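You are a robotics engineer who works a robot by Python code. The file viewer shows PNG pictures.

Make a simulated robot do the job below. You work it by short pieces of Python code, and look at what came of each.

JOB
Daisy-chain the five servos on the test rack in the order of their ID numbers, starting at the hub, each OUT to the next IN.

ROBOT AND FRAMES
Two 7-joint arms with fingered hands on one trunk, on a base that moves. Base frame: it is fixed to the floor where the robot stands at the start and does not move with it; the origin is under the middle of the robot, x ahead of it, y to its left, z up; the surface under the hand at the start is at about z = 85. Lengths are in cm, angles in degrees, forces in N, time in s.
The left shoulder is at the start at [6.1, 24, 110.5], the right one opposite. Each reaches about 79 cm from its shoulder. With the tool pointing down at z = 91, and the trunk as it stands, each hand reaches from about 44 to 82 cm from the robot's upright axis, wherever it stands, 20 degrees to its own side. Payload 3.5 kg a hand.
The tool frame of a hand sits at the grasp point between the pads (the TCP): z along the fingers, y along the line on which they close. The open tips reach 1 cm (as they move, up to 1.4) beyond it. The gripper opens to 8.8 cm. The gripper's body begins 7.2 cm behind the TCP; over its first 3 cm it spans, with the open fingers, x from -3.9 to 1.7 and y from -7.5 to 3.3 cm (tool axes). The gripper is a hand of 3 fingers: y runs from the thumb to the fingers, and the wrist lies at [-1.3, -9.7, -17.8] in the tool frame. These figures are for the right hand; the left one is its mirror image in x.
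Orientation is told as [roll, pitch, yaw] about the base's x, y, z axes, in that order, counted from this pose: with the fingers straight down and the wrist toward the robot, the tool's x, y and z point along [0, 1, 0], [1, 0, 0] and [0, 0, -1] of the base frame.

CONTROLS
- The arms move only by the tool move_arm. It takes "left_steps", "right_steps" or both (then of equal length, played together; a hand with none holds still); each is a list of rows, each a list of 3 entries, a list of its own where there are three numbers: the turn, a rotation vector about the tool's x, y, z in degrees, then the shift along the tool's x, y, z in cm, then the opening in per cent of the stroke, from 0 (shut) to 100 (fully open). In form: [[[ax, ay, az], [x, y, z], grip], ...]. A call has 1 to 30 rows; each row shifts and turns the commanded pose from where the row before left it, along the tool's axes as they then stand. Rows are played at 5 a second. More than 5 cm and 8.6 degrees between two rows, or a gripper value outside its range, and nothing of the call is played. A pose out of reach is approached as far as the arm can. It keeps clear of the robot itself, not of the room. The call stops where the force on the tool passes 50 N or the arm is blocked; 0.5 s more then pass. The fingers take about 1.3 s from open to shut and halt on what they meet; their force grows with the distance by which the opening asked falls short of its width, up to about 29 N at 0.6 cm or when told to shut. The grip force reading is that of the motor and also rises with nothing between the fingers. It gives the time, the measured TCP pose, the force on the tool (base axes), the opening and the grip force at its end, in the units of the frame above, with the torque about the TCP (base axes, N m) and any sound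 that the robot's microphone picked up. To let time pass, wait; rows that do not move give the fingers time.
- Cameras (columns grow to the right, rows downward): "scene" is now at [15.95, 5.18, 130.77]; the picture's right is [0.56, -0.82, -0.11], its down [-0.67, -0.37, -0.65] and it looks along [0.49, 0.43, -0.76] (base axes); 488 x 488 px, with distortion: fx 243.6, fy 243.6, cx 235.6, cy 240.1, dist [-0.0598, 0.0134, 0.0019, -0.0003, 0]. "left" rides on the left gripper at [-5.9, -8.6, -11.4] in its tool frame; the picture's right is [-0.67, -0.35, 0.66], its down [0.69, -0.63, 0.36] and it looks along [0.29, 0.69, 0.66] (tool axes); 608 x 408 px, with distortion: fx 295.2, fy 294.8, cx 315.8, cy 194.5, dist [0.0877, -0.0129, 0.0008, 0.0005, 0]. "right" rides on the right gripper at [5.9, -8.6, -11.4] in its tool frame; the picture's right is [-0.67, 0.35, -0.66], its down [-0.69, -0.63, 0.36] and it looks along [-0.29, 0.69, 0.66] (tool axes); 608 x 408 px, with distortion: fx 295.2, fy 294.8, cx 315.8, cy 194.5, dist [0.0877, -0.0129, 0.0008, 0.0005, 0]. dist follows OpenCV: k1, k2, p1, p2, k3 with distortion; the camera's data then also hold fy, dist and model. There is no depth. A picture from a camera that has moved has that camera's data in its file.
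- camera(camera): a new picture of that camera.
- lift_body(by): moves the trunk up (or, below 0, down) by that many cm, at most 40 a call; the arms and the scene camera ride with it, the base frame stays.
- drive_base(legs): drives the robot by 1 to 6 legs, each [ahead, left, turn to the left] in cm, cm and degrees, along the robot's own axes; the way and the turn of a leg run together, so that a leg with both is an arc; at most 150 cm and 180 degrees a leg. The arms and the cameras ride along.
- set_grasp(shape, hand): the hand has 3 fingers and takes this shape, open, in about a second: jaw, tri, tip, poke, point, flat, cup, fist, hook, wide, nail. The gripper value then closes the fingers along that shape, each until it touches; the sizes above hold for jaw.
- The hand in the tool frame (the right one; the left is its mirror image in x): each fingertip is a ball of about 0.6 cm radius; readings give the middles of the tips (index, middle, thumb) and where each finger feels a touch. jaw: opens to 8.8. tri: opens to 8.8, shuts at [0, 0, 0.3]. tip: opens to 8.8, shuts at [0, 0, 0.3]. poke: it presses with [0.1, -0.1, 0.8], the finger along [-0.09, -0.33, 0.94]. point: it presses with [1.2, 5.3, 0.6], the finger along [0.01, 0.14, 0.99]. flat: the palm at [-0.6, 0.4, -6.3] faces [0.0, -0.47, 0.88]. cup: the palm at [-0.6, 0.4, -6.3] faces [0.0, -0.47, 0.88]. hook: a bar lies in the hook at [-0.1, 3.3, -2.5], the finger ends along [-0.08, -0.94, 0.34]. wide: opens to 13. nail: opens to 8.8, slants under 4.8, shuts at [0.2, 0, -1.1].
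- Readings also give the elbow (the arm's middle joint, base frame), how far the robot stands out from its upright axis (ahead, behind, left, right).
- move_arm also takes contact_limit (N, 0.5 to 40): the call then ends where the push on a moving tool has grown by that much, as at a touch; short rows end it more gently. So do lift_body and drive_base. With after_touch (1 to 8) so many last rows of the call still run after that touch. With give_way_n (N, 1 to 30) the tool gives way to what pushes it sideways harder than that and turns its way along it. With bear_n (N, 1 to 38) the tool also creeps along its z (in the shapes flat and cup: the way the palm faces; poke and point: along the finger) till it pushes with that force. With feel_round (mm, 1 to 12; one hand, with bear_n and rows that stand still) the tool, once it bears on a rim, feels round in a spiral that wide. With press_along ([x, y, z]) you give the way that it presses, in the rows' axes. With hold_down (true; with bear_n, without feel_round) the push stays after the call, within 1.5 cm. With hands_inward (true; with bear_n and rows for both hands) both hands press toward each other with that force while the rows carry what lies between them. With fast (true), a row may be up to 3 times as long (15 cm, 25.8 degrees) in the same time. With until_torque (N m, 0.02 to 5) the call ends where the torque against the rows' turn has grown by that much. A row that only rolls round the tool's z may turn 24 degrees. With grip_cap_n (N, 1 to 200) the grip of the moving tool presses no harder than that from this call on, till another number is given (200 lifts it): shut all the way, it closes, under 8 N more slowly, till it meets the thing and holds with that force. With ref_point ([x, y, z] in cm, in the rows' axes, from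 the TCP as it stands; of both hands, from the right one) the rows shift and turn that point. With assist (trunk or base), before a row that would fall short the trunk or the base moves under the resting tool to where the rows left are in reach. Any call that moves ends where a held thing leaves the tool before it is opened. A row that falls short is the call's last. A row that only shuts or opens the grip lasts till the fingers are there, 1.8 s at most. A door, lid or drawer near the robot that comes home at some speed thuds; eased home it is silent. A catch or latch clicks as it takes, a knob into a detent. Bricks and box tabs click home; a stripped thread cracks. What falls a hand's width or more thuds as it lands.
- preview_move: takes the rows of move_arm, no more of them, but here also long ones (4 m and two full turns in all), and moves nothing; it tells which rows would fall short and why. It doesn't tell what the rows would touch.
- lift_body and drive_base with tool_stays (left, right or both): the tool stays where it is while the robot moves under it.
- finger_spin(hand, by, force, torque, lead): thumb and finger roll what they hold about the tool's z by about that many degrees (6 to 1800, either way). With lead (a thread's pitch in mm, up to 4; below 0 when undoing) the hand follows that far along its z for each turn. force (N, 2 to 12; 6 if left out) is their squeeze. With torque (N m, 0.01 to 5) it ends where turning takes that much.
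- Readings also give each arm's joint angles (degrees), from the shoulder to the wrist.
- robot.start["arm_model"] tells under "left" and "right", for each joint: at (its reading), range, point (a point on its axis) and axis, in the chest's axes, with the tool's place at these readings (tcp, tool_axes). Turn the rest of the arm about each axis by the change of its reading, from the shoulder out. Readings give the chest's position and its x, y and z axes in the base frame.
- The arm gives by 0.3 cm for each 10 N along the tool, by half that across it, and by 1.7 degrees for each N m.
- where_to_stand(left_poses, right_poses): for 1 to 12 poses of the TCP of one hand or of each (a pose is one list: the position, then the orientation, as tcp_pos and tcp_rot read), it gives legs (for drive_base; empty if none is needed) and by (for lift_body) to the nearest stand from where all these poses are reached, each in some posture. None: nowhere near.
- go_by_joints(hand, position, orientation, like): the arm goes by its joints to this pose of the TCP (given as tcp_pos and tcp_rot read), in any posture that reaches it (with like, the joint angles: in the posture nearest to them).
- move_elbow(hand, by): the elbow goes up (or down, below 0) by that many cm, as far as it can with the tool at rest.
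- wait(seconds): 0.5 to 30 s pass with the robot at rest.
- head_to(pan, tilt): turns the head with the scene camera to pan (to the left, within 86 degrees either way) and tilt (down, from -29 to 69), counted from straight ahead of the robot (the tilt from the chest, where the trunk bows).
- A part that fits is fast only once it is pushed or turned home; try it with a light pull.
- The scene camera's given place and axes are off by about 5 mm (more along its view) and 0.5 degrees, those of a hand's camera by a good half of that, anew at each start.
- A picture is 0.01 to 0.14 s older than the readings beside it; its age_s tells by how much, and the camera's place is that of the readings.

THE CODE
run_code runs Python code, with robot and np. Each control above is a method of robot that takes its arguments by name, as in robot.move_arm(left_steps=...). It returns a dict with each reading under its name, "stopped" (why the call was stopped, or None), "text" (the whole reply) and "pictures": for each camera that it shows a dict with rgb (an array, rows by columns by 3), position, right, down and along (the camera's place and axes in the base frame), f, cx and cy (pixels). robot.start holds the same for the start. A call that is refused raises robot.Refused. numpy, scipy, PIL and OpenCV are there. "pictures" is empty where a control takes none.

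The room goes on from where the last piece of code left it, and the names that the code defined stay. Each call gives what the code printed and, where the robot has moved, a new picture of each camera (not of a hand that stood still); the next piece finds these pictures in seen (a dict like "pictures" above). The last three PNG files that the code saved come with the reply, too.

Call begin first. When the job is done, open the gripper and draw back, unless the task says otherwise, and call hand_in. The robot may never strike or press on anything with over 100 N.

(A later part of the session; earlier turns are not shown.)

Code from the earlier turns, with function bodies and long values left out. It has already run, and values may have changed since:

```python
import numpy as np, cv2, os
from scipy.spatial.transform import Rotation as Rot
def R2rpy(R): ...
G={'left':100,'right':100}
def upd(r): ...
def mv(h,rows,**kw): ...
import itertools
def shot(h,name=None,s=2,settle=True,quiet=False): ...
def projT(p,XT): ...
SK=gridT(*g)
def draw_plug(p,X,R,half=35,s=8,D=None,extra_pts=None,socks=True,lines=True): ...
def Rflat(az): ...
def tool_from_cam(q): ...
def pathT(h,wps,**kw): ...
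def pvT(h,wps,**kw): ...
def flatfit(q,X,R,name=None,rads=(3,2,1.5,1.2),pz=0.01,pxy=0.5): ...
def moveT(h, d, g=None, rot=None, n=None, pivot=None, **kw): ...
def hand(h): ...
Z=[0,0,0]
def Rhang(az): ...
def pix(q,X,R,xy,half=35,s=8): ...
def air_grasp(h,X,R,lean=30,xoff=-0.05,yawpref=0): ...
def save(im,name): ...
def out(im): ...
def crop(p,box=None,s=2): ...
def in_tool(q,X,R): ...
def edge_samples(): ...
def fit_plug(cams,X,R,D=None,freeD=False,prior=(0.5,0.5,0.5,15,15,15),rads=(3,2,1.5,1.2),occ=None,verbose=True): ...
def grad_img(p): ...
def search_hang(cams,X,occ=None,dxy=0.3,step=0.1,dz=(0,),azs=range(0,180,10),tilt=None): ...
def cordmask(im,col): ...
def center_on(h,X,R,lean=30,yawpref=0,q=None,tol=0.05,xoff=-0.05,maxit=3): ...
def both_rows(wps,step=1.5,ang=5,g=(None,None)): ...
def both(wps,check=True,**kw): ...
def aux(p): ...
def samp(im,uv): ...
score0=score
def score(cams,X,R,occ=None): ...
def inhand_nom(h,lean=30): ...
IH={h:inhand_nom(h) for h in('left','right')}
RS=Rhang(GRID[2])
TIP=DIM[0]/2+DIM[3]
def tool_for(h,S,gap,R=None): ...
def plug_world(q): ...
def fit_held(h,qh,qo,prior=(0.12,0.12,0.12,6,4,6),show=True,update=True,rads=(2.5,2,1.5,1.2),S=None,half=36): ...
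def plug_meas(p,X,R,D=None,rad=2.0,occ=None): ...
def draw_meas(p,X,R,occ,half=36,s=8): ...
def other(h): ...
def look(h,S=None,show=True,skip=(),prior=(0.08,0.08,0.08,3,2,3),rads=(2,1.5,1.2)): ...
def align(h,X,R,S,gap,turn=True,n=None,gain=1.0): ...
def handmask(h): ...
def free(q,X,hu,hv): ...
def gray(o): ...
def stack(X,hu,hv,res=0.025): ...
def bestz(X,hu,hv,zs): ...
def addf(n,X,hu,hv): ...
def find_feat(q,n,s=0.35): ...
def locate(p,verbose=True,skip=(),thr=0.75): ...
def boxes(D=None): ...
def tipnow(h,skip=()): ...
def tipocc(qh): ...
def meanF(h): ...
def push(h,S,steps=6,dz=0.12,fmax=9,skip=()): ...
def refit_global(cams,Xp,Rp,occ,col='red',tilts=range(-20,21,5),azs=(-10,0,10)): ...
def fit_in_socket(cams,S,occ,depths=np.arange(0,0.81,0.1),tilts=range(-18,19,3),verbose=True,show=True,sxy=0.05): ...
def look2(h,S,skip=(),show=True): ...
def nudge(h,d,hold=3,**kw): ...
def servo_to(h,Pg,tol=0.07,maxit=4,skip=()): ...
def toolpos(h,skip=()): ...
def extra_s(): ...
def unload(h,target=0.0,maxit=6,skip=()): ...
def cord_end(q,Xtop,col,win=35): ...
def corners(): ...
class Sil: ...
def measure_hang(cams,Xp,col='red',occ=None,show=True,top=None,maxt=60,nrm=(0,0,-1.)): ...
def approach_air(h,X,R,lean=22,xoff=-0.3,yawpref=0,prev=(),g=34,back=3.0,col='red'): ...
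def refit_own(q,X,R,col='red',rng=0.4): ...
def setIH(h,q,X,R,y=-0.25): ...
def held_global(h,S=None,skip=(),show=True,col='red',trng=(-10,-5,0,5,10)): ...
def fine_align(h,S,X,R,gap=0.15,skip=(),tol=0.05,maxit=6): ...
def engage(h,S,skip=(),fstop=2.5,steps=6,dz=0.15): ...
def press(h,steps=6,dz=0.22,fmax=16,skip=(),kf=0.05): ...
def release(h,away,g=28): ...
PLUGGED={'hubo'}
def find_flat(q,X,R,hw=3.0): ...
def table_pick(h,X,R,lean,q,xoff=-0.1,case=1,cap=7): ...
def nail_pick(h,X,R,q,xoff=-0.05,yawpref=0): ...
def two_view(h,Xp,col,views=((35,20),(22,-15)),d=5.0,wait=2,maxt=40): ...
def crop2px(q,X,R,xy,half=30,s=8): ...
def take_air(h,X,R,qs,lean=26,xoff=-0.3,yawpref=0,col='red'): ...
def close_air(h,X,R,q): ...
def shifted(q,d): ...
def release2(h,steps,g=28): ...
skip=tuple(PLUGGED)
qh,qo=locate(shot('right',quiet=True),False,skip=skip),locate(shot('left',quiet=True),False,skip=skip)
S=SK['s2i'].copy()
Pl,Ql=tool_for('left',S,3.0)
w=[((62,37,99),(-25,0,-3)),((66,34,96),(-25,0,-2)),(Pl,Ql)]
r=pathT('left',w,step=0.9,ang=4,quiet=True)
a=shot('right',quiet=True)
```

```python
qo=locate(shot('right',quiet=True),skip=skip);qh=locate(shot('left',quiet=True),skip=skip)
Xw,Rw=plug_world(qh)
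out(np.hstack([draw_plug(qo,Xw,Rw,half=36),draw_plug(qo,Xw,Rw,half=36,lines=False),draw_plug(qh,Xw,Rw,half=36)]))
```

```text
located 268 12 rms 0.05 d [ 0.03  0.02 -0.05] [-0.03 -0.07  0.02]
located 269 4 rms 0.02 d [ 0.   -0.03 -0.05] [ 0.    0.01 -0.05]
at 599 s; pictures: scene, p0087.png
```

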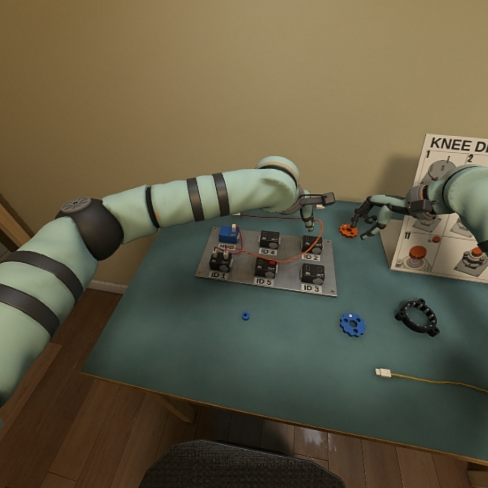

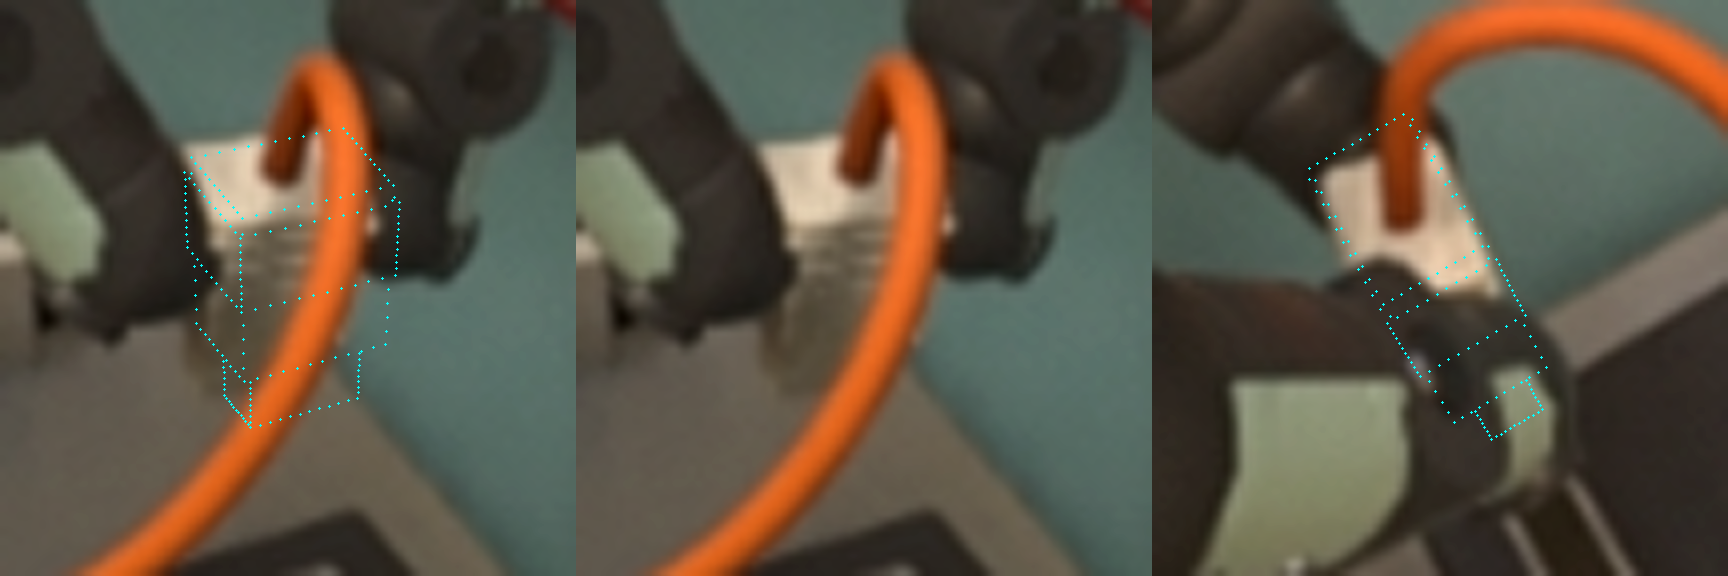

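```python
def obs_views(h,poses,skip):
    o=other(h);res=[]
    for P,rp in poses:
        if P is not None:
            t=pvT(o,[(P,rp)])
            if 'every row' not in t[0]: print(t);continue
            pathT(o,[(P,rp)],step=1.5,ang=5,quiet=True)
        a=shot(o,quiet=True);b=shot(h,settle=False,quiet=True);res.append((locate(a,False,skip=skip),locate(b,False,skip=skip)))
        print('nobs',res[-1][0]['nobs'],res[-1][1]['nobs'],'hand',tool_from_cam(res[-1][1])[0])
    return res
def held_multi(h,views,S=None,trng=range(-30,31,10),show=True):
    qh=views[-1][1];P,Q=tool_from_cam(qh);obs=[shifted(a,P-tool_from_cam(b)[0]) for a,b in views];cams=obs+[qh];oc=tipocc(qh)
    Xw,Rw=plug_world(qh);piv=P+Q@[0,-0.15,0.3];res=[]
    for t in trng:
        for b in(-6,0,6):
            Rd=Rot.from_rotvec(Rw[:,1]*np.radians(t)).as_matrix()@Rot.from_rotvec(Rw[:,2]*np.radians(b)).as_matrix()
            for d in itertools.product((-0.12,0.06,0.24),(-0.2,0,0.1),(-0.12,0,0.12)):
                X=piv+Rd@(Xw-piv+Rw@np.array(d));R=Rd@Rw;res.append((score0(cams,X,R,oc),X,R))
    res.sort(key=lambda t:-t[0]);cand=[]
    for s,X,R in res[:8]:
        X2,R2,_=fit_plug(cams,X,R,prior=(0.12,0.12,0.12,5,5,5),occ=oc,rads=(2,1.5,1.2),verbose=False);cand.append((score0(cams,X2,R2,oc),X2,R2))
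    cand.sort(key=lambda t:-t[0])
    for s,X,R in cand[:4]:
        x,Ri=in_tool(qh,X,R);print('%.2f'%s,x,'lean %.1f'%np.degrees(np.arctan2(abs(Ri[0,0]),Ri[2,0])),'nose y %.1f'%np.degrees(np.arcsin(Ri[1,0])),'wide',Ri[:,1])
    _,X,R=cand[0];IH[h]=in_tool(qh,X,R)
    if S is not None:
        Rt=RS if R[:,1]@RS[:,1]>0 else RS@np.diag([1,-1,-1]);print('tip - socket',X+R[:,0]*TIP-S,'turn needed',np.degrees(Rot.from_matrix(Rt@R.T).as_rotvec()))
    if show: out(np.hstack([draw_plug(q,X,R,half=28) for q in cams]))
    return X,R,qh
views=[(qo,qh)]+obs_views('left',[(S+[-3,-8,5],(30,0,0)),(S+[0,-8,5],(30,0,42))],skip)
X,R,qh=held_multi('left',views,S)
```

```text
nobs 13 4 hand [69.15 27.38 93.66]
nobs 12 4 hand [69.16 27.39 93.65]
10.00 [ 0.18 -0.14  0.53] lean 33.3 nose y -1.4 wide [-0.04  1.    0.05]
9.91 [ 0.17 -0.15  0.53] lean 32.5 nose y -1.2 wide [-0.03  1.    0.04]
9.72 [ 0.19 -0.14  0.56] lean 35.2 nose y -1.2 wide [-0.05  1.    0.06]
9.26 [ 0.26 -0.14  0.44] lean 44.8 nose y 0.2 wide [-0.01  1.    0.  ]
tip - socket [-0.19  0.25  2.88] turn needed [-8.41 -1.48  6.16]
at 604 s; pictures: scene, right, p0088.png
```

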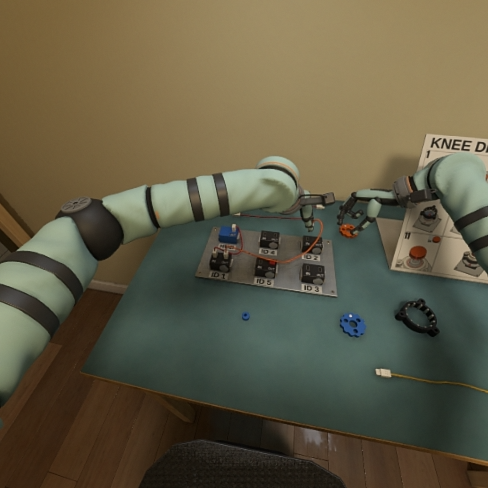

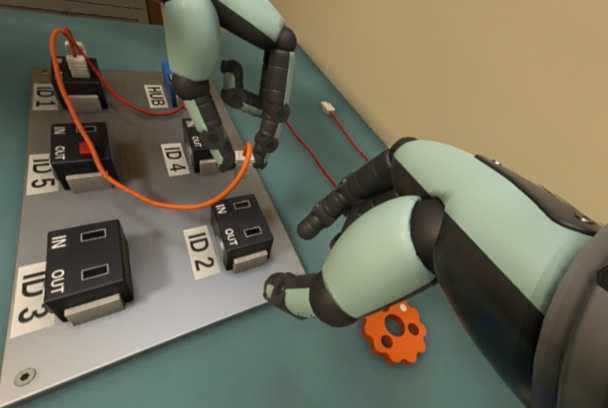

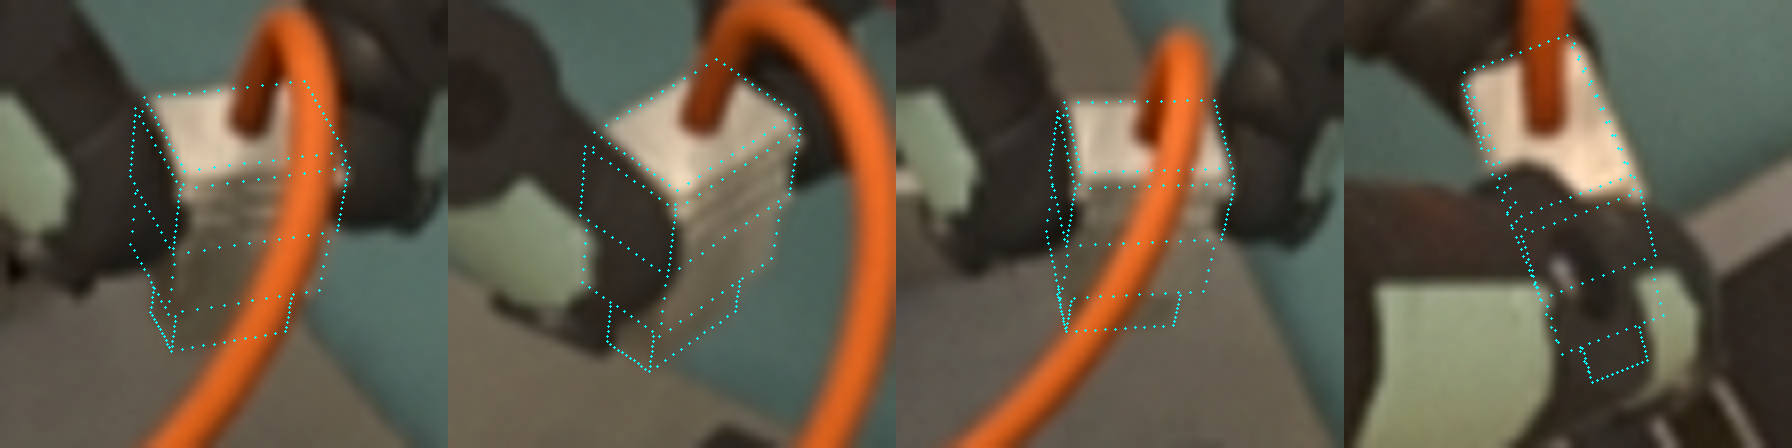

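```python
pathT('right',[(S+[-2.5,-8.5,3.5],(30,0,5))],step=1.5,ang=5,quiet=True)
align('left',X,R,S,0.9,gain=1.0)
X,R,qh,qo=look('left',S,skip=skip,prior=(0.05,0.05,0.05,3,3,3));hand('left')
```

```text
sockets seen 14 5
plug [69.21 27.24 91.1 ] nose [-0. -0. -1.] wide [ 1.   -0.01 -0.  ] n [45, 11] medres 0.18 sd [0.02 0.01 0.02 0.6  0.68 0.98] 
in hand [ 0.16 -0.18  0.53] lean 33.3 nose y -1.7
tip - socket [ 0.03 -0.08  0.88] turn needed [ 0.   -0.11 -0.53]
left T [69.4  27.36 91.61] rpy [-33.3  -1.7   2.7] F [ 0.74 -0.29 -0.2 ] M [-0.01  0.02  0.03] op 0.34 gf 6.8 tips [[-0.1, 0.79, 0.37], [0.11, -1.08, 0.26]] stop None ['left_mean force: [0.23, 0.1, -0.23]', 'left_touch: [[0.02, 0.47, 0.33], -, [-0.02, -0.67, 0.34]]', 'right_mean force: [-0.25, 0.17, -0.25]']
at 608 s; pictures: scene, right, left, p0089.png
```

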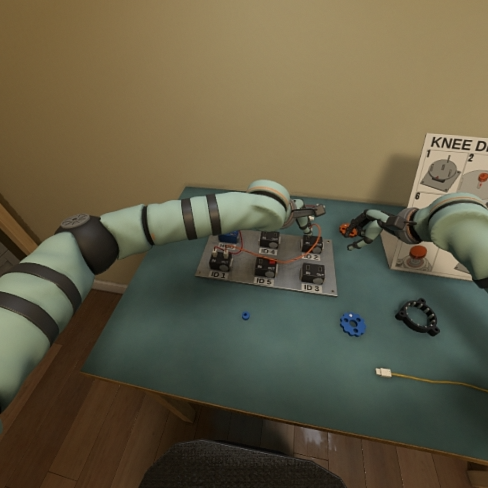

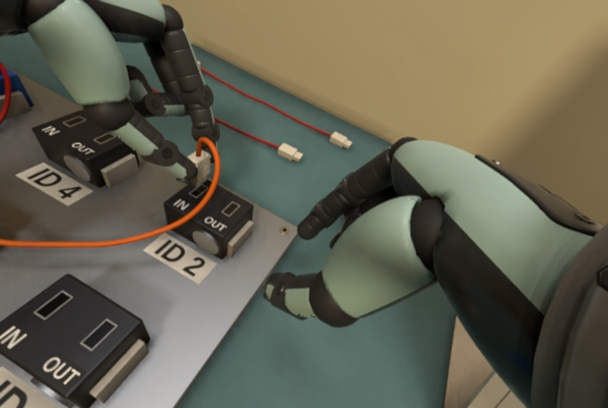

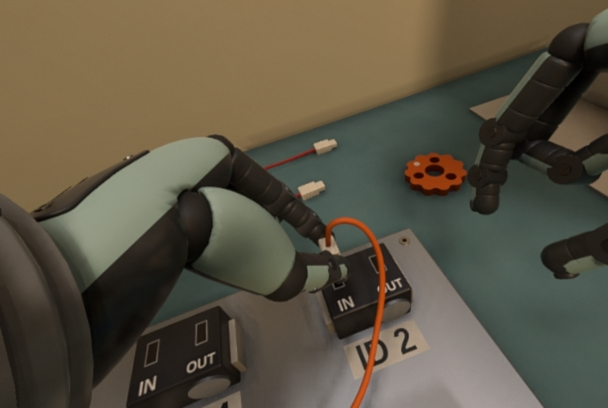

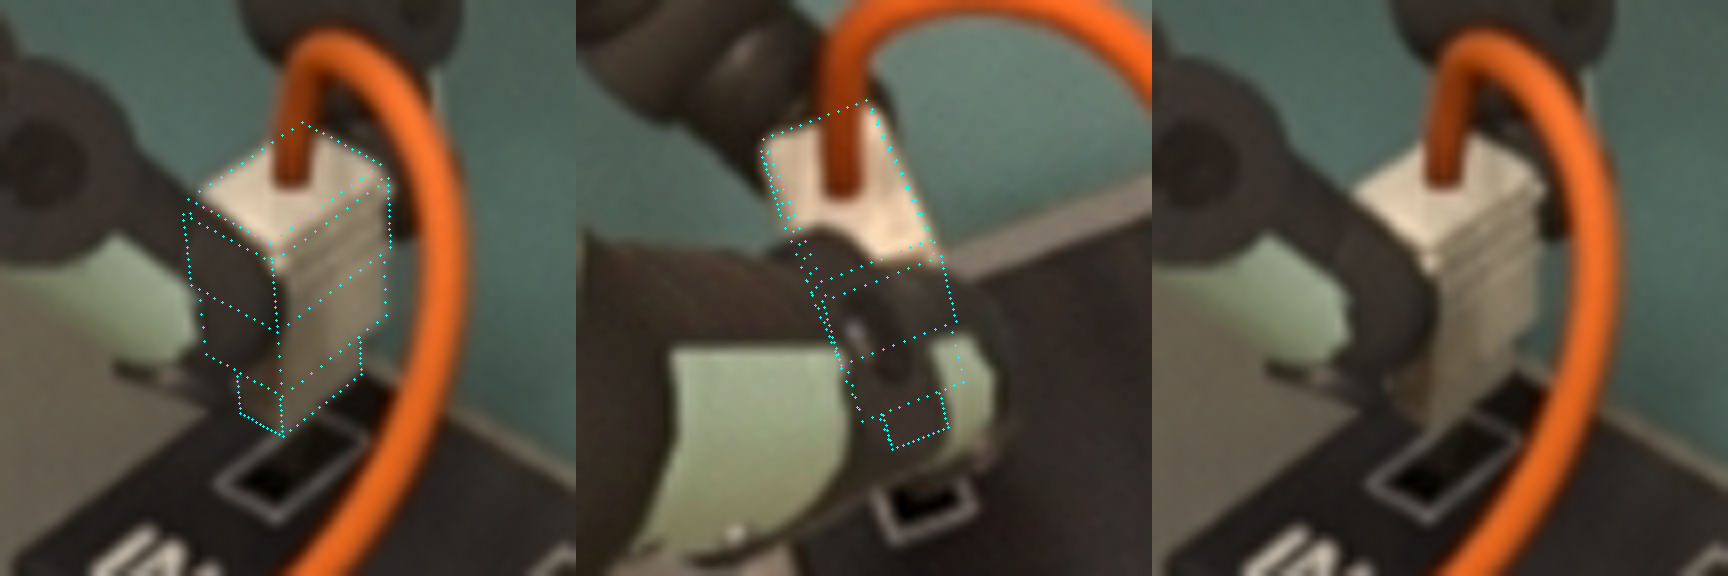

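```python
moveT('left',S+[0,0,0.3]-(X+R[:,0]*TIP),n=3)
X,R,qh,qo=look('left',S,skip=skip,prior=(0.04,0.04,0.04,2,2,2),show=False)
engage('left',S,skip,steps=8)
qh,qo=locate(shot('left',quiet=True),False,skip=skip),locate(shot('right',quiet=True),False,skip=skip)
X,R=fit_held('left',qh,qo,S=S,update=False,prior=(0.06,0.06,0.08,3,3,3),rads=(2,1.5,1.2))
```

```text
sockets seen 12 4
plug [69.13 27.31 90.61] nose [ 0.01 -0.   -1.  ] wide [ 1.   -0.02  0.01] n [42, 11] medres 0.16 sd [0.02 0.01 0.02 0.56 0.62 0.95] 
in hand [ 0.15 -0.18  0.52] lean 33.2 nose y -1.2
tip - socket [-0.03 -0.01  0.38] turn needed [ 0.12  0.4  -0.05]
nudge [ 0.    0.   -0.15] F [-0.03  0.23 -0.18] gf 6.5 op 0.34 touch [[0.08, 0.49, 0.39], None, [0.06, -0.73, 0.29]] []
nudge [ 0.08  0.   -0.15] F [ 0.07 -0.29  0.4 ] gf 6.7 op 0.33 touch [[0.03, 0.42, 0.45], None, [0.15, -0.71, 0.35]] []
nudge [ 0.   -0.   -0.15] F [ 0.17 -0.17  1.05] gf 7.2 op 0.31 touch [[0.0, 0.47, 0.42], None, [0.01, -0.71, 0.32]] []
nudge [ 0.04 -0.   -0.15] F [ 0.28 -0.22  2.51] gf 7.4 op 0.31 touch [[0.02, 0.43, 0.39], None, [-0.04, -0.71, 0.34]] []
rigid tip [-0.08  0.12 -0.08] [0.26 0.16 2.01]
plug [69.14 27.42 90.14] nose [ 0.01 -0.03 -1.  ] wide [ 1.   -0.03  0.01] n [34, 11] medres 0.18 sd [0.02 0.02 0.02 0.82 0.98 1.31] 
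in hand [ 0.14 -0.13  0.55] lean 31.3 nose y -0.9
tip - socket [-0.01  0.05 -0.09] turn needed [1.89 0.77 0.73]
at 617 s; pictures: scene, left, p0090.png
```

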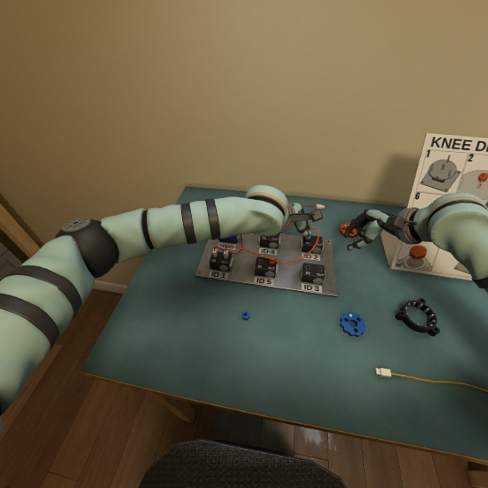

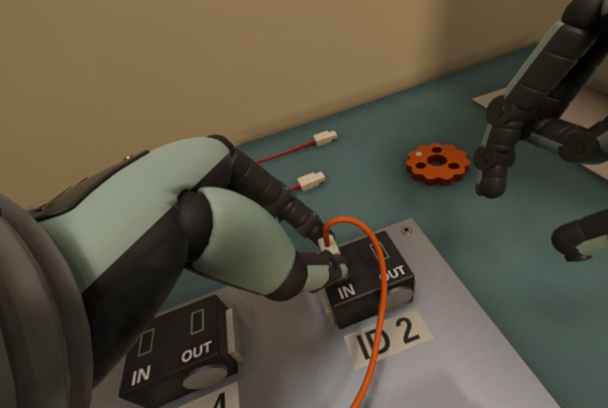

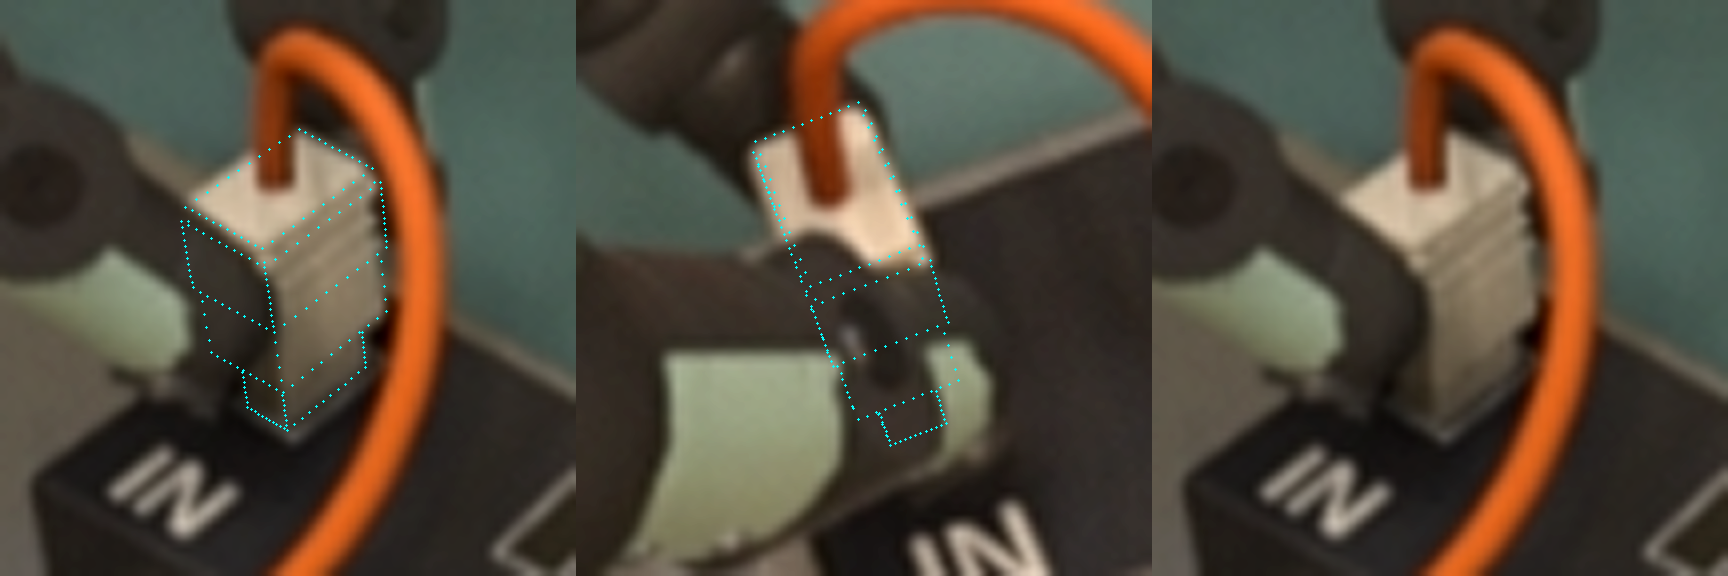

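```python
nudge('left',[0.03,-0.1,-0.15]);print(meanF('left'))
r=mv('left',[[Z,Z,0]]*3,grip_cap_n=12);print(meanF('left'),r['left_gripper_force'],r.get('left_touch'))
r=mv('left',[[Z,Z,0]]*3,grip_cap_n=16);print(meanF('left'),r['left_gripper_force'],r.get('left_touch'))
sn=press('left',skip=skip,fmax=13,steps=7);print('snapped',sn)
qh,qo=locate(shot('left',quiet=True),False,skip=skip),locate(shot('right',quiet=True),False,skip=skip)
X,R,x=fit_in_socket([qo,qh],S,tipocc(qh),tilts=range(-6,7,3))
```

```text
nudge [ 0.03 -0.1  -0.15] F [-0.44  0.19  3.26] gf 6.7 op 0.31 touch [[0.02, 0.53, 0.37], None, [0.03, -0.66, 0.27]] []
[-0.44  0.19  3.26]
[-0.43 -0.08  3.19] 12.0 [[-0.1, 0.42, 0.27], None, [-0.02, -0.84, 0.26]]
[-1.01 -0.16  2.43] 16.6 [[-0.09, 0.49, 0.21], None, [0.07, -0.75, 0.34]]
nudge [-0.06  0.   -0.22] F [-1.07  0.18  4.94] gf 15.7 op 0.33 touch [[-0.27, 0.47, 0.38], None, [0.0, -0.73, 0.24]] []
   moved [ 0.03 -0.02 -0.09] F [-0.95  0.28  4.72] []
nudge [-0.05  0.   -0.22] F [0.12 0.18 8.31] gf 16.4 op 0.36 touch [[-0.07, 0.58, 0.31], None, [0.0, -0.69, 0.26]] []
   moved [-0.01  0.06 -0.32] F [ 0.22 -0.02  8.28] []
nudge [ 0.   -0.   -0.22] F [ 0.9  -0.67  6.9 ] gf 15.5 op 0.37 touch [[-0.09, 0.51, 0.28], None, [0.03, -0.73, 0.38]] ['heard: snap']
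   moved [-0.04  0.05 -0.56] F [ 0.95 -0.44  6.83] []
nudge [ 0.05 -0.   -0.22] F [ 0.6  -0.36  8.88] gf 16.3 op 0.37 touch [[-0.08, 0.56, 0.33], None, [-0.08, -0.69, 0.24]] []
   moved [-0.01  0.02 -0.7 ] F [ 0.73 -0.2   8.58] []
nudge [ 0.04 -0.   -0.22] F [-0.94 -1.22 11.54] gf 15.3 op 0.36 touch [[-0.09, 0.53, 0.31], None, [-0.06, -0.69, 0.31]] []
   moved [ 0.03  0.07 -0.83] F [-0.78 -1.23 11.53] []
snapped True
in socket: off [-0.    0.02] depth 0.71 tilt u,v,yaw [-0.78 -0.71  2.73] top [-0.02  0.04  1.61] score 14.2
at 630 s; pictures: scene, left, p0091.png
```

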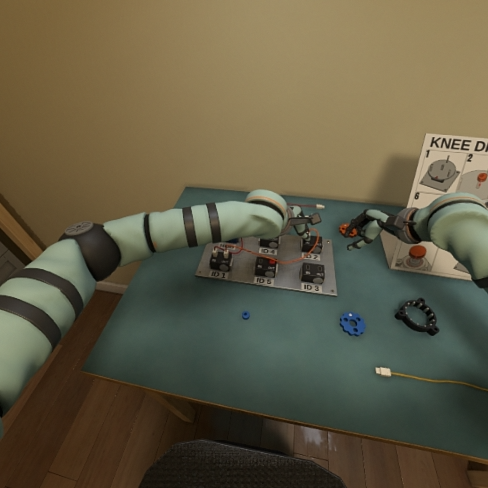

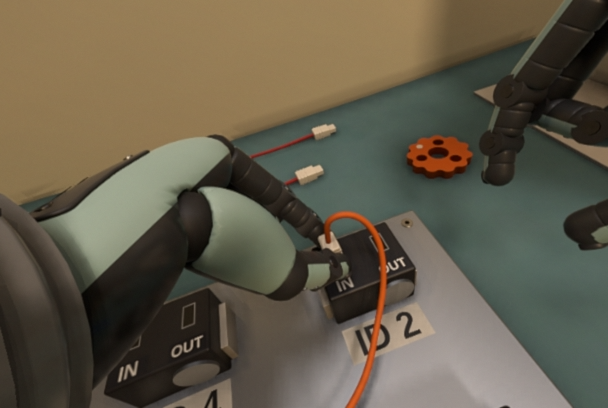

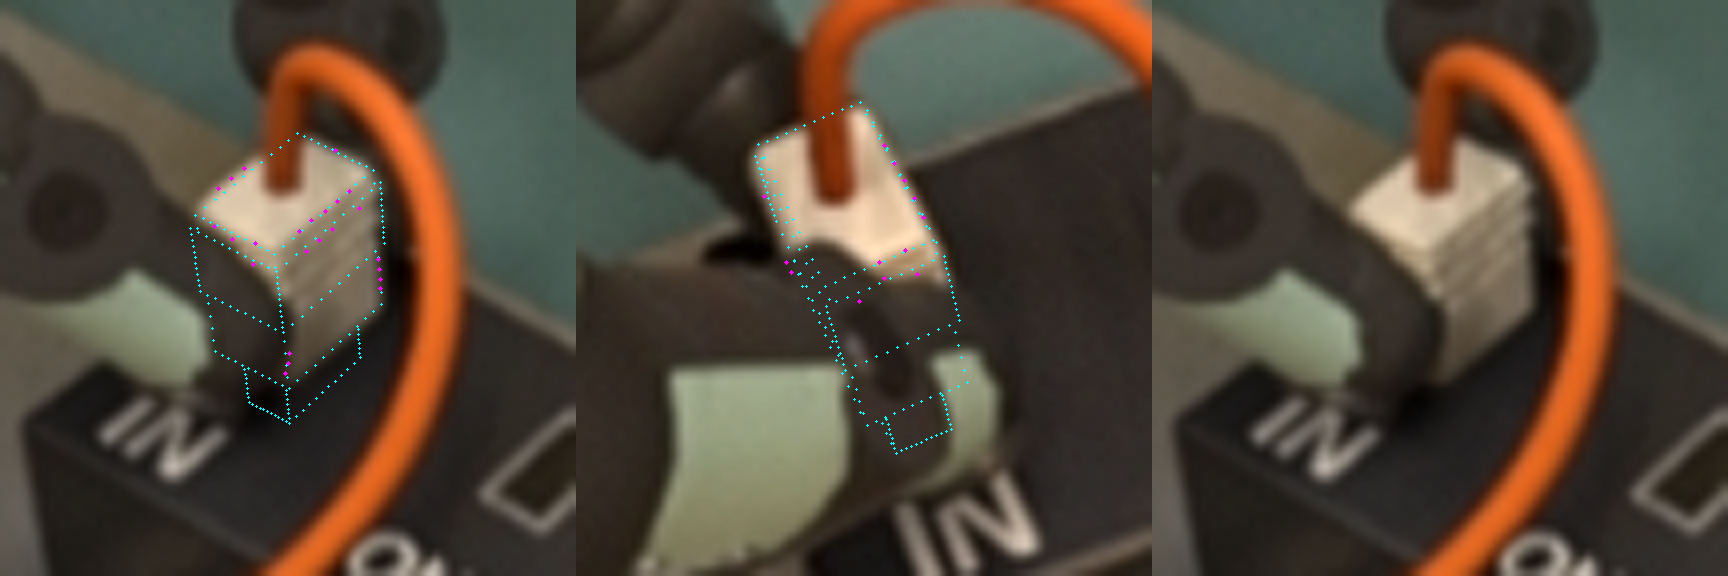

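```python
release2('left',[[0,1.5,1.5],[0,2.5,4]])
PLUGGED.add('s2i');skip=tuple(PLUGGED)
w=[((66,42,103),(-25,0,-10)),((62,52,103),(-25,0,-25))];print(pvT('left',w));pathT('left',w,step=2.5,ang=6,quiet=True)
w=[((63,20,98),(30,0,25))];print(pvT('right',w));pathT('right',w,step=2.5,ang=6,quiet=True)
ql,qr=locate(shot('left',quiet=True),skip=skip),locate(shot('right',quiet=True),skip=skip)
X,R,x=fit_in_socket([qr,ql],S,tipocc(qr),tilts=range(-6,7,3))
```

```text
nudge [-0.02 -0.04  0.48] F [-1.63 -1.27  1.04] gf 16.1 op 0.31 touch [[-0.13, 0.51, 0.31], None, [0.2, -0.71, 0.3]] []
[]
[-0.7, -0.6, -0.7] [] None
[0.4, 0.3, -0.7] [] None
left T [69.44 31.52 95.27] rpy [-33.2  -1.6   2.6] F [ 0.48  0.13 -0.7 ] M [-0.01 -0.01 -0.01] op 2.38 gf 0.0 tips [[-0.05, 1.92, 0.45], [0.0, -1.98, 0.2]] stop None []
['every row is in reach']
['every row is in reach']
located 293 13 rms 0.03 d [-0.09 -0.07 -0.08] [-0.02  0.01 -0.04]
located 294 13 rms 0.05 d [0.   0.03 0.05] [-0.07  0.05  0.04]
in socket: off [-0.   -0.01] depth 0.70 tilt u,v,yaw [-2.6   0.05 -1.03] top [-0.    0.07  1.63] score 14.0
at 642 s; pictures: scene, right, left, p0092.png
```

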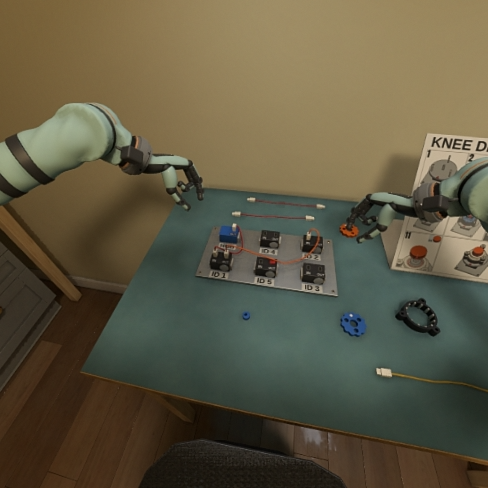

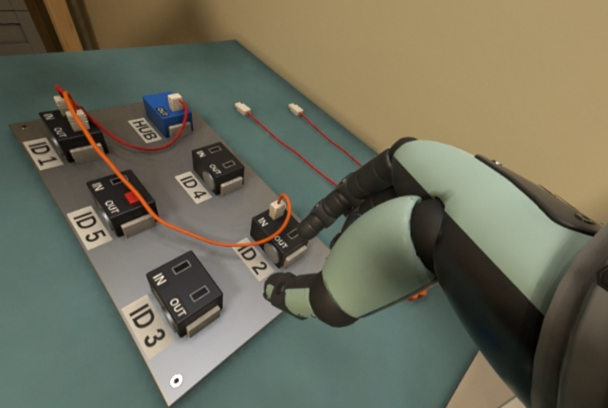

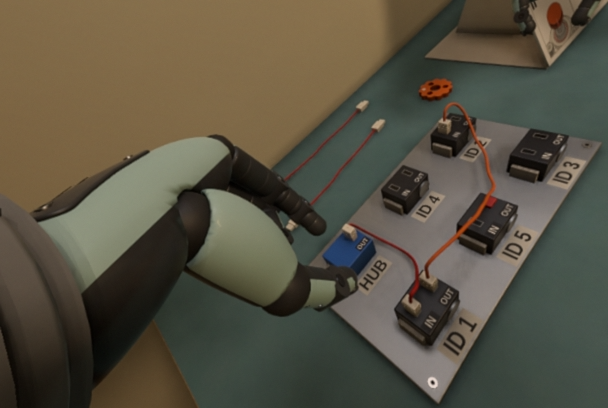

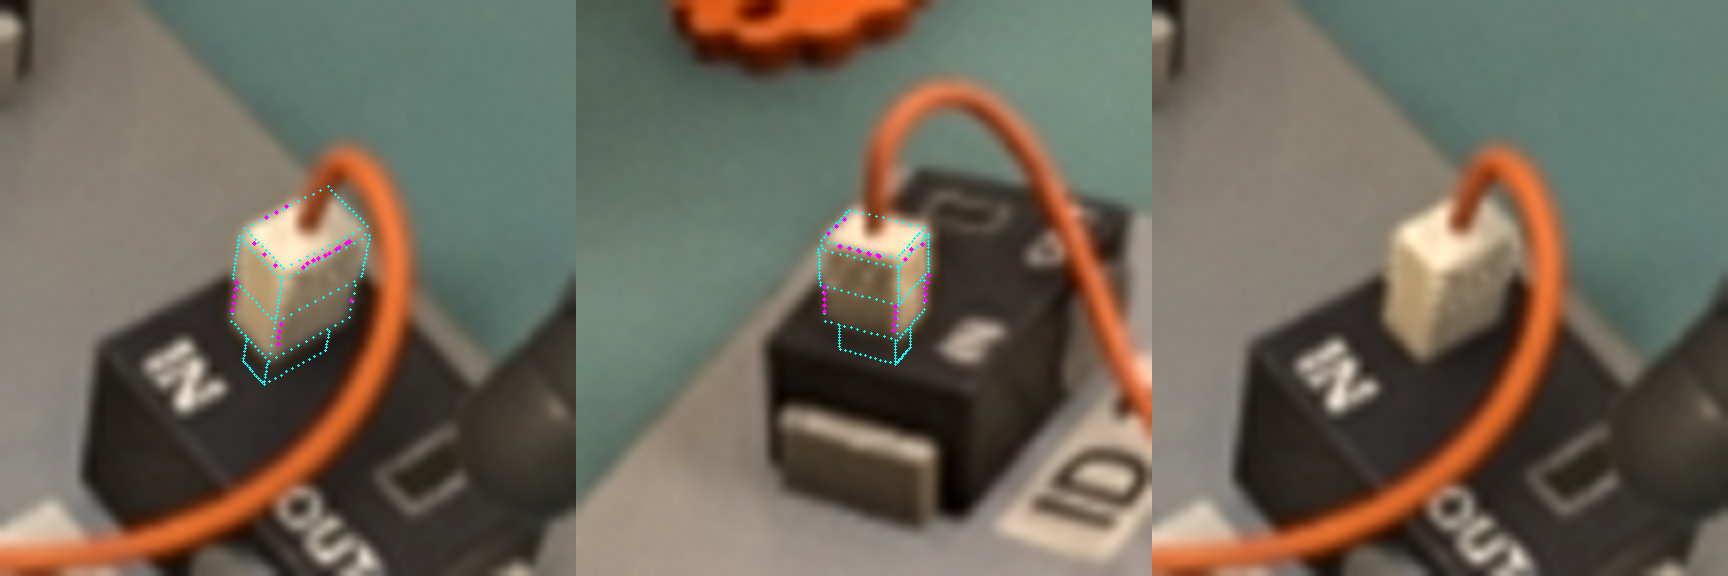

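```python
for h,P in [('right',(80.7,26.2,85.0)),('left',(79.5,46.7,85.0)),('right',(86.6,22.8,85.0)),('left',(86.95,43.3,85.0))]:
    w=[((P[0]-6,P[1],100),(0,0,0)),((P[0],P[1],91),(0,0,0)),(P,(0,0,0))];print(h,P,pvT(h,w))
def trace_cord(cams,col,lo,hi,res=0.2,dil=1):
    g=np.mgrid[lo[0]:hi[0]:res,lo[1]:hi[1]:res,lo[2]:hi[2]:res].reshape(3,-1).T
    for q in cams:
        m=cordmask(q['rgb'],col)
        if col=='orange': m&=(q['rgb'][...,1].astype(float)>1.5*q['rgb'][...,2])
        m=cv2.dilate(m.astype(np.uint8),np.ones((1+2*dil,1+2*dil),np.uint8));uv=np.round(projT(q,g)).astype(int);H,W=m.shape
        ok=(uv[:,0]>=0)&(uv[:,0]<W)&(uv[:,1]>=0)&(uv[:,1]<H);g=g[ok];uv=uv[ok];g=g[m[uv[:,1],uv[:,0]]>0]
    return g
g=trace_cord([ql,qr],'orange',(54,22,86),(72,48,96),res=0.25,dil=0)
for v in np.arange(24,47,1.0):
    s=g[abs(g[:,1]-v)<0.3]
    if len(s): print(v,s.min(0)[[0,2]],s.max(0)[[0,2]],len(s))
```

```text
right (80.7, 26.2, 85.0) ['every row is in reach']
left (79.5, 46.7, 85.0) ['every row is in reach']
right (86.6, 22.8, 85.0) ['right hand would fall short: row 9, 10, 12 (row 9: the arm is stretched; short by 0.5 cm and 0.0 degrees; the last pose is in reach with the trunk moved by -15.0 cm; with assist the robot looks for a place from which the rows are in reach)']
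left (86.95, 43.3, 85.0) ['left hand would fall short: row 9, 10, 11, 13 (row 9: the arm is stretched; short by 0.5 cm and 0.0 degrees; the last pose is in reach with the trunk moved by -10.0 cm; with assist the robot looks for a place from which the rows are in reach)']
25.0 [67. 89.] [68.75 91.  ] 16
26.0 [66. 88.] [69.75 92.  ] 27
27.0 [64.75 87.5 ] [69.5  92.25] 18
28.0 [64.  87.5] [64.25 87.5 ] 2
29.0 [63.25 87.25] [63.5 87.5] 6
30.0 [62.5 87. ] [63.  87.5] 5
31.0 [62.  87.5] [62.25 87.75] 4
32.0 [61.25 87.75] [61.5 88. ] 4
33.0 [60.75 86.5 ] [61.5  88.75] 19
34.0 [60.5 86. ] [61.5  90.25] 60
35.0 [60.25 86.  ] [61.5 91.5] 91
36.0 [60. 86.] [61.5  92.25] 109
37.0 [59.75 86.  ] [61.5 93. ] 133
38.0 [59.25 86.  ] [61.5 95. ] 149
39.0 [59.25 86.  ] [61.5  95.75] 122
40.0 [59.5  87.75] [61. 94.] 58
41.0 [59.75 90.5 ] [60.25 93.25] 39
42.0 [59.75 91.  ] [60.25 93.75] 33
43.0 [59.75 92.5 ] [60. 94.] 13
44.0 [60. 92.] [60.5 93.5] 18
45.0 [60.25 90.25] [61.25 93.  ] 11
46.0 [60.25 90.5 ] [60.75 92.5 ] 14
at 642 s; pictures: scene
```

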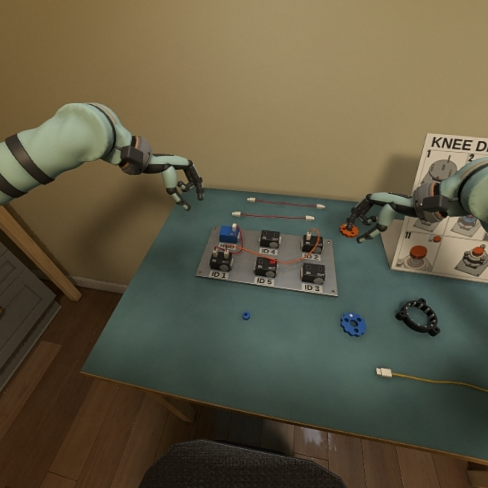

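```python
w=[((72,21,99),(10,0,10))];pathT('right',w,step=2.5,ang=6,quiet=True)
upd(robot.set_grasp(shape='nail',hand='right'));G['right']=100;mv('right',[[Z,Z,25]]*2)
X0=np.array([80.72,26.23,85.46]);R0=Rflat(-90)
w=[((79,22,94),(0,0,0)),(X0+[0,-3.5,3.5],(0,0,0))];print(pvT('right',w));pathT('right',w,step=2.5,ang=6,quiet=True);hand('right')
q=locate(shot('right',quiet=True),skip=skip)
X,R=find_flat(q,X0,R0,hw=2.0);out(draw_plug(q,X,R,half=45))
```

```text
['every row is in reach']
right T [ 81.    22.16 109.14] rpy [ 0.2  0.3 19.7] F [-0.35 -0.61 -0.8 ] M [-0.01  0.01  0.02] op 2.24 gf 0.1 tips [[0.25, 1.65, -1.13], [0.12, -1.8, -1.1]] stop None []
nothing seen
blob None
Traceback (most recent call last):
  File "code147", line 6, in <module>
    X,R=find_flat(q,X0,R0,hw=2.0);out(draw_plug(q,X,R,half=45))
        ~~~~~~~~~^^^^^^^^^^^^^^^^
  File "code99", line 6, in find_flat
    X0=np.r_[b,85.46]-R[:,0]*0.25;az0=np.degrees(np.arctan2(R[1,0],R[0,0]));oc=tipocc(q)
       ~~~~~~~~~~~~~~^~~~~~~~~~~~
ValueError: operands could not be broadcast together with shapes (2,) (3,)
at 649 s; pictures: scene, right
```

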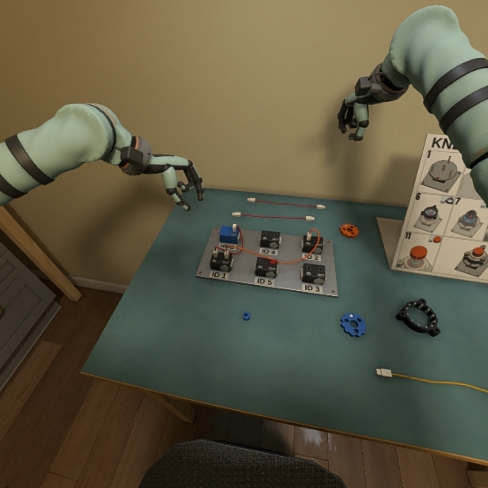

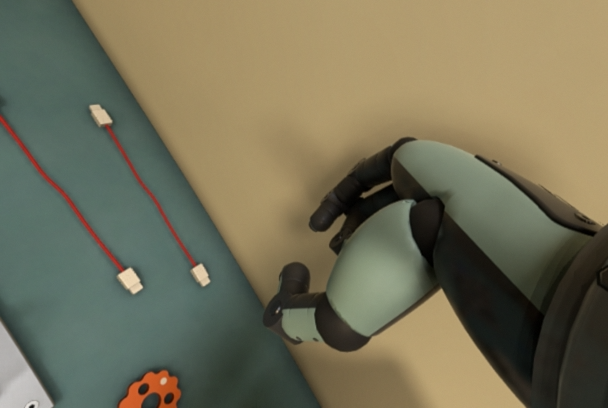

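```python
R0=np.array([[0,1,0],[1,0,0],[0,0,-1.]])
_CONST={k:np.array(globals()[k],float).copy() for k in('R0','RT','RS','Z','DIM','TIP')}
def chk():
    for k,v in _CONST.items(): assert np.allclose(np.array(globals()[k],float),v),k
_mv0=mv
def mv(h,rows,**kw):
    chk();return _mv0(h,rows,**kw)
print(_CONST);hand('right');hand('left')
Xc2=np.array([80.72,26.23,85.46]);Rc2=Rflat(-90)
w=[((79.5,22,96),(0,0,0)),(Xc2+[0,-3.5,3.5],(0,0,0))];print(pvT('right',w));pathT('right',w[:1],step=2.5,ang=6,quiet=True);hand('right')
```

```text
{'R0': array([[ 0.,  1.,  0.],
       [ 1.,  0.,  0.],
       [ 0.,  0., -1.]]), 'RT': array([[ 0.93, -0.37,  0.  ],
       [ 0.37,  0.93,  0.  ],
       [ 0.  ,  0.  ,  1.  ]]), 'RS': array([[ 0.  ,  1.  , -0.02],
       [ 0.  , -0.02, -1.  ],
       [-1.  ,  0.  , -0.  ]]), 'Z': array([0., 0., 0.]), 'DIM': array([1.64, 1.19, 0.72, 0.69, 0.92, 0.41]), 'TIP': array(1.51)}
right T [ 80.99  22.15 109.13] rpy [ 0.2  0.3 19.7] F [-0.28  0.11 -0.6 ] M [-0.02  0.01 -0.02] op 2.24 gf 0.1 tips [[0.25, 1.65, -1.13], [0.12, -1.8, -1.1]] stop None ['left_mean force: [-0.36, 0.25, 0.09]', 'right_mean force: [0.19, 0.32, -0.17]']
left T [ 62.05  52.06 102.83] rpy [-25.1  -0.1 -25.1] F [ 0.08 -0.35 -0.1 ] M [ 0.01 -0.    0.  ] op 2.38 gf 0.0 tips [[-0.05, 1.92, 0.45], [0.0, -1.98, 0.2]] stop None ['left_mean force: [-0.36, 0.25, 0.09]', 'right_mean force: [0.19, 0.32, -0.17]']
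['every row is in reach']
right T [79.76 22.26 95.65] rpy [0.2 0.  0.2] F [0.11 0.82 0.1 ] M [0.03 0.02 0.01] op 2.24 gf 0.1 tips [[0.25, 1.65, -1.13], [0.12, -1.8, -1.1]] stop None []
at 652 s; pictures: scene, right
```

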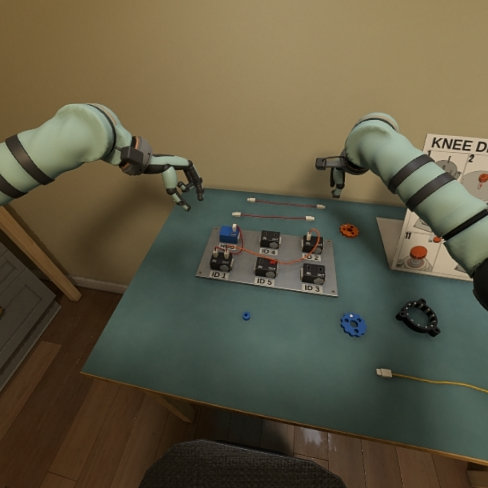

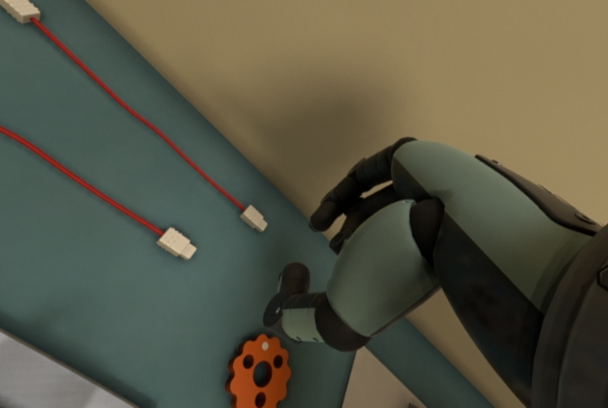

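```python
pathT('right',[(Xc2+[0,-3.5,3.5],(0,0,0))],step=2,ang=6,quiet=True);hand('right')
q=locate(shot('right',quiet=True),skip=skip)
X,R=find_flat(q,Xc2,Rc2,hw=2.0);out(draw_plug(q,X,R,half=45))
```

```text
right T [80.51 22.4  89.17] rpy [0.2 0.1 0.2] F [ 0.41 -0.05 -0.6 ] M [-0.01 -0.04 -0.02] op 2.24 gf 0.1 tips [[0.25, 1.65, -1.13], [0.12, -1.8, -1.1]] stop None []
nothing seen
blob [80.71 26.01]
plug [80.73 26.29 85.46] nose [ 0.05 -1.    0.  ] wide [1.   0.05 0.  ] n [53] medres 0.17 sd [0.01 0.01 0.01 0.2  0.2  0.7 ]
at 654 s; pictures: scene, right, p0093.png
```

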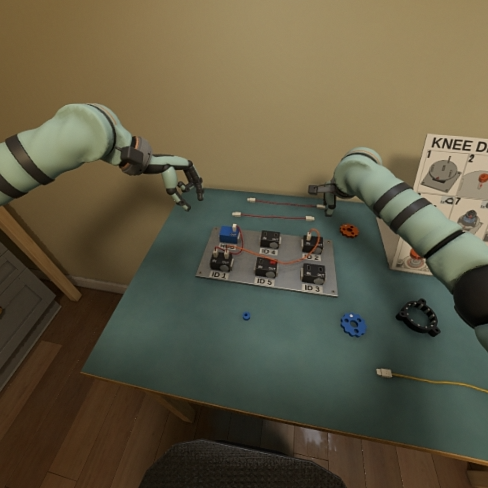

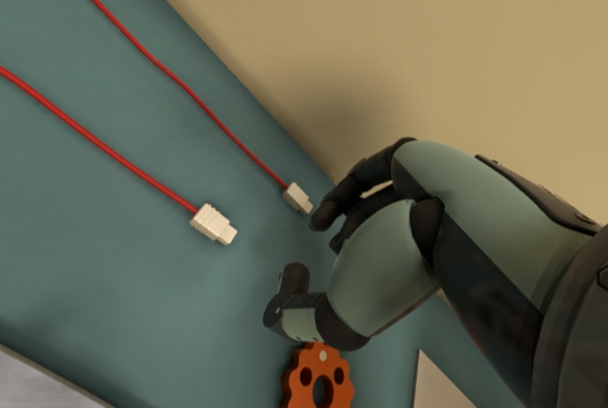

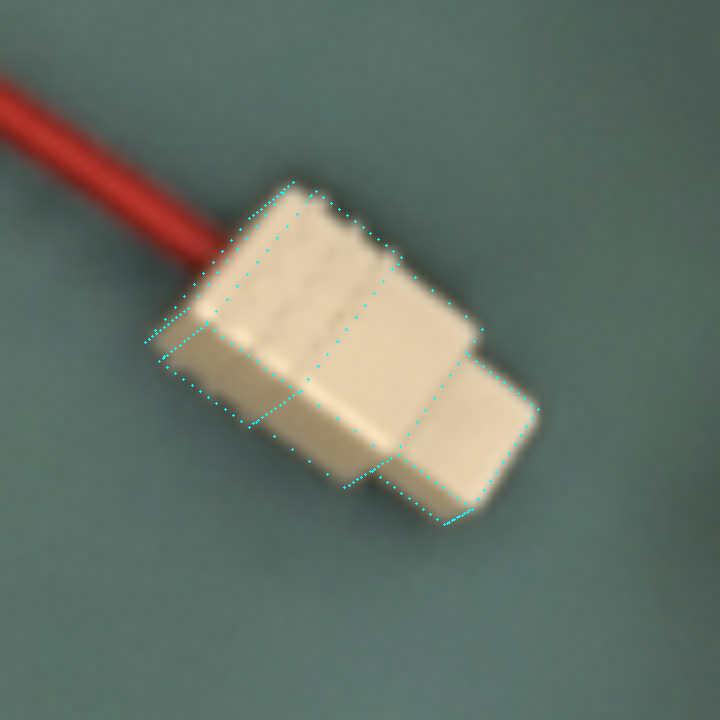

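```python
Xc1,Rc1=find_flat(q,np.array([86.63,22.78,85.46]),Rflat(-90),hw=1.8);im1=draw_plug(q,Xc1,Rc1,half=45);out(im1)
ok=nail_pick('right',X,R,q);print(ok)
```

```text
blob [86.76 22.59]
plug [86.64 22.85 85.46] nose [-0.03 -1.    0.  ] wide [ 1.   -0.03  0.  ] n [50] medres 0.13 sd [0.02 0.01 0.01 0.2  0.2  1.18] 
to go [ 0.12 -0.12 -1.19]
plug [80.64 26.31 85.46] nose [ 0.04 -1.    0.  ] wide [1.   0.04 0.  ] n [35] medres 0.19 sd [0.02 0.01 0.01 0.2  0.2  0.89] 
to go [-0.21  0.06  0.06]
right T [80.71 25.95 84.63] rpy [0.  0.  2.6] F [1.45 0.4  4.  ] M [ 0.01 -0.02 -0.01] op 2.2 gf 0.1 tips [[0.25, 1.65, -1.13], [0.12, -1.8, -1.1]] stop None ['left_mean force: [-0.01, -0.02, -0.13]', 'right_mean force: [0.48, 0.66, 1.69]', 'right_touch: [[0.49, 1.44, -0.46], -, -]']
right T [80.73 25.95 84.6 ] rpy [-0.1  0.1  2.6] F [0.54 0.54 2.8 ] M [ 0.01 -0.03 -0.03] op 0.89 gf 4.8 tips [[0.32, 0.87, -1.17], [0.2, -1.24, -1.2]] stop None ['left_mean force: [-0.18, 0.02, -0.26]', 'right_mean force: [0.57, 0.35, 2.64]', 'right_touch: [[0.28, 0.56, -0.78], -, [0.13, -0.82, -1.1]]']
right T [80.58 25.99 86.9 ] rpy [-0.1  0.2  2.6] F [-0.3   0.33  0.2 ] M [-0.01  0.02  0.  ] op 0.7 gf 5.1 tips [[0.31, 0.79, -1.01], [0.19, -1.18, -1.15]] stop None ['right_touch: [[0.26, 0.43, -1.02], -, [0.18, -0.83, -1.14]]']
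True
at 663 s; pictures: scene, right, p0094.png
```

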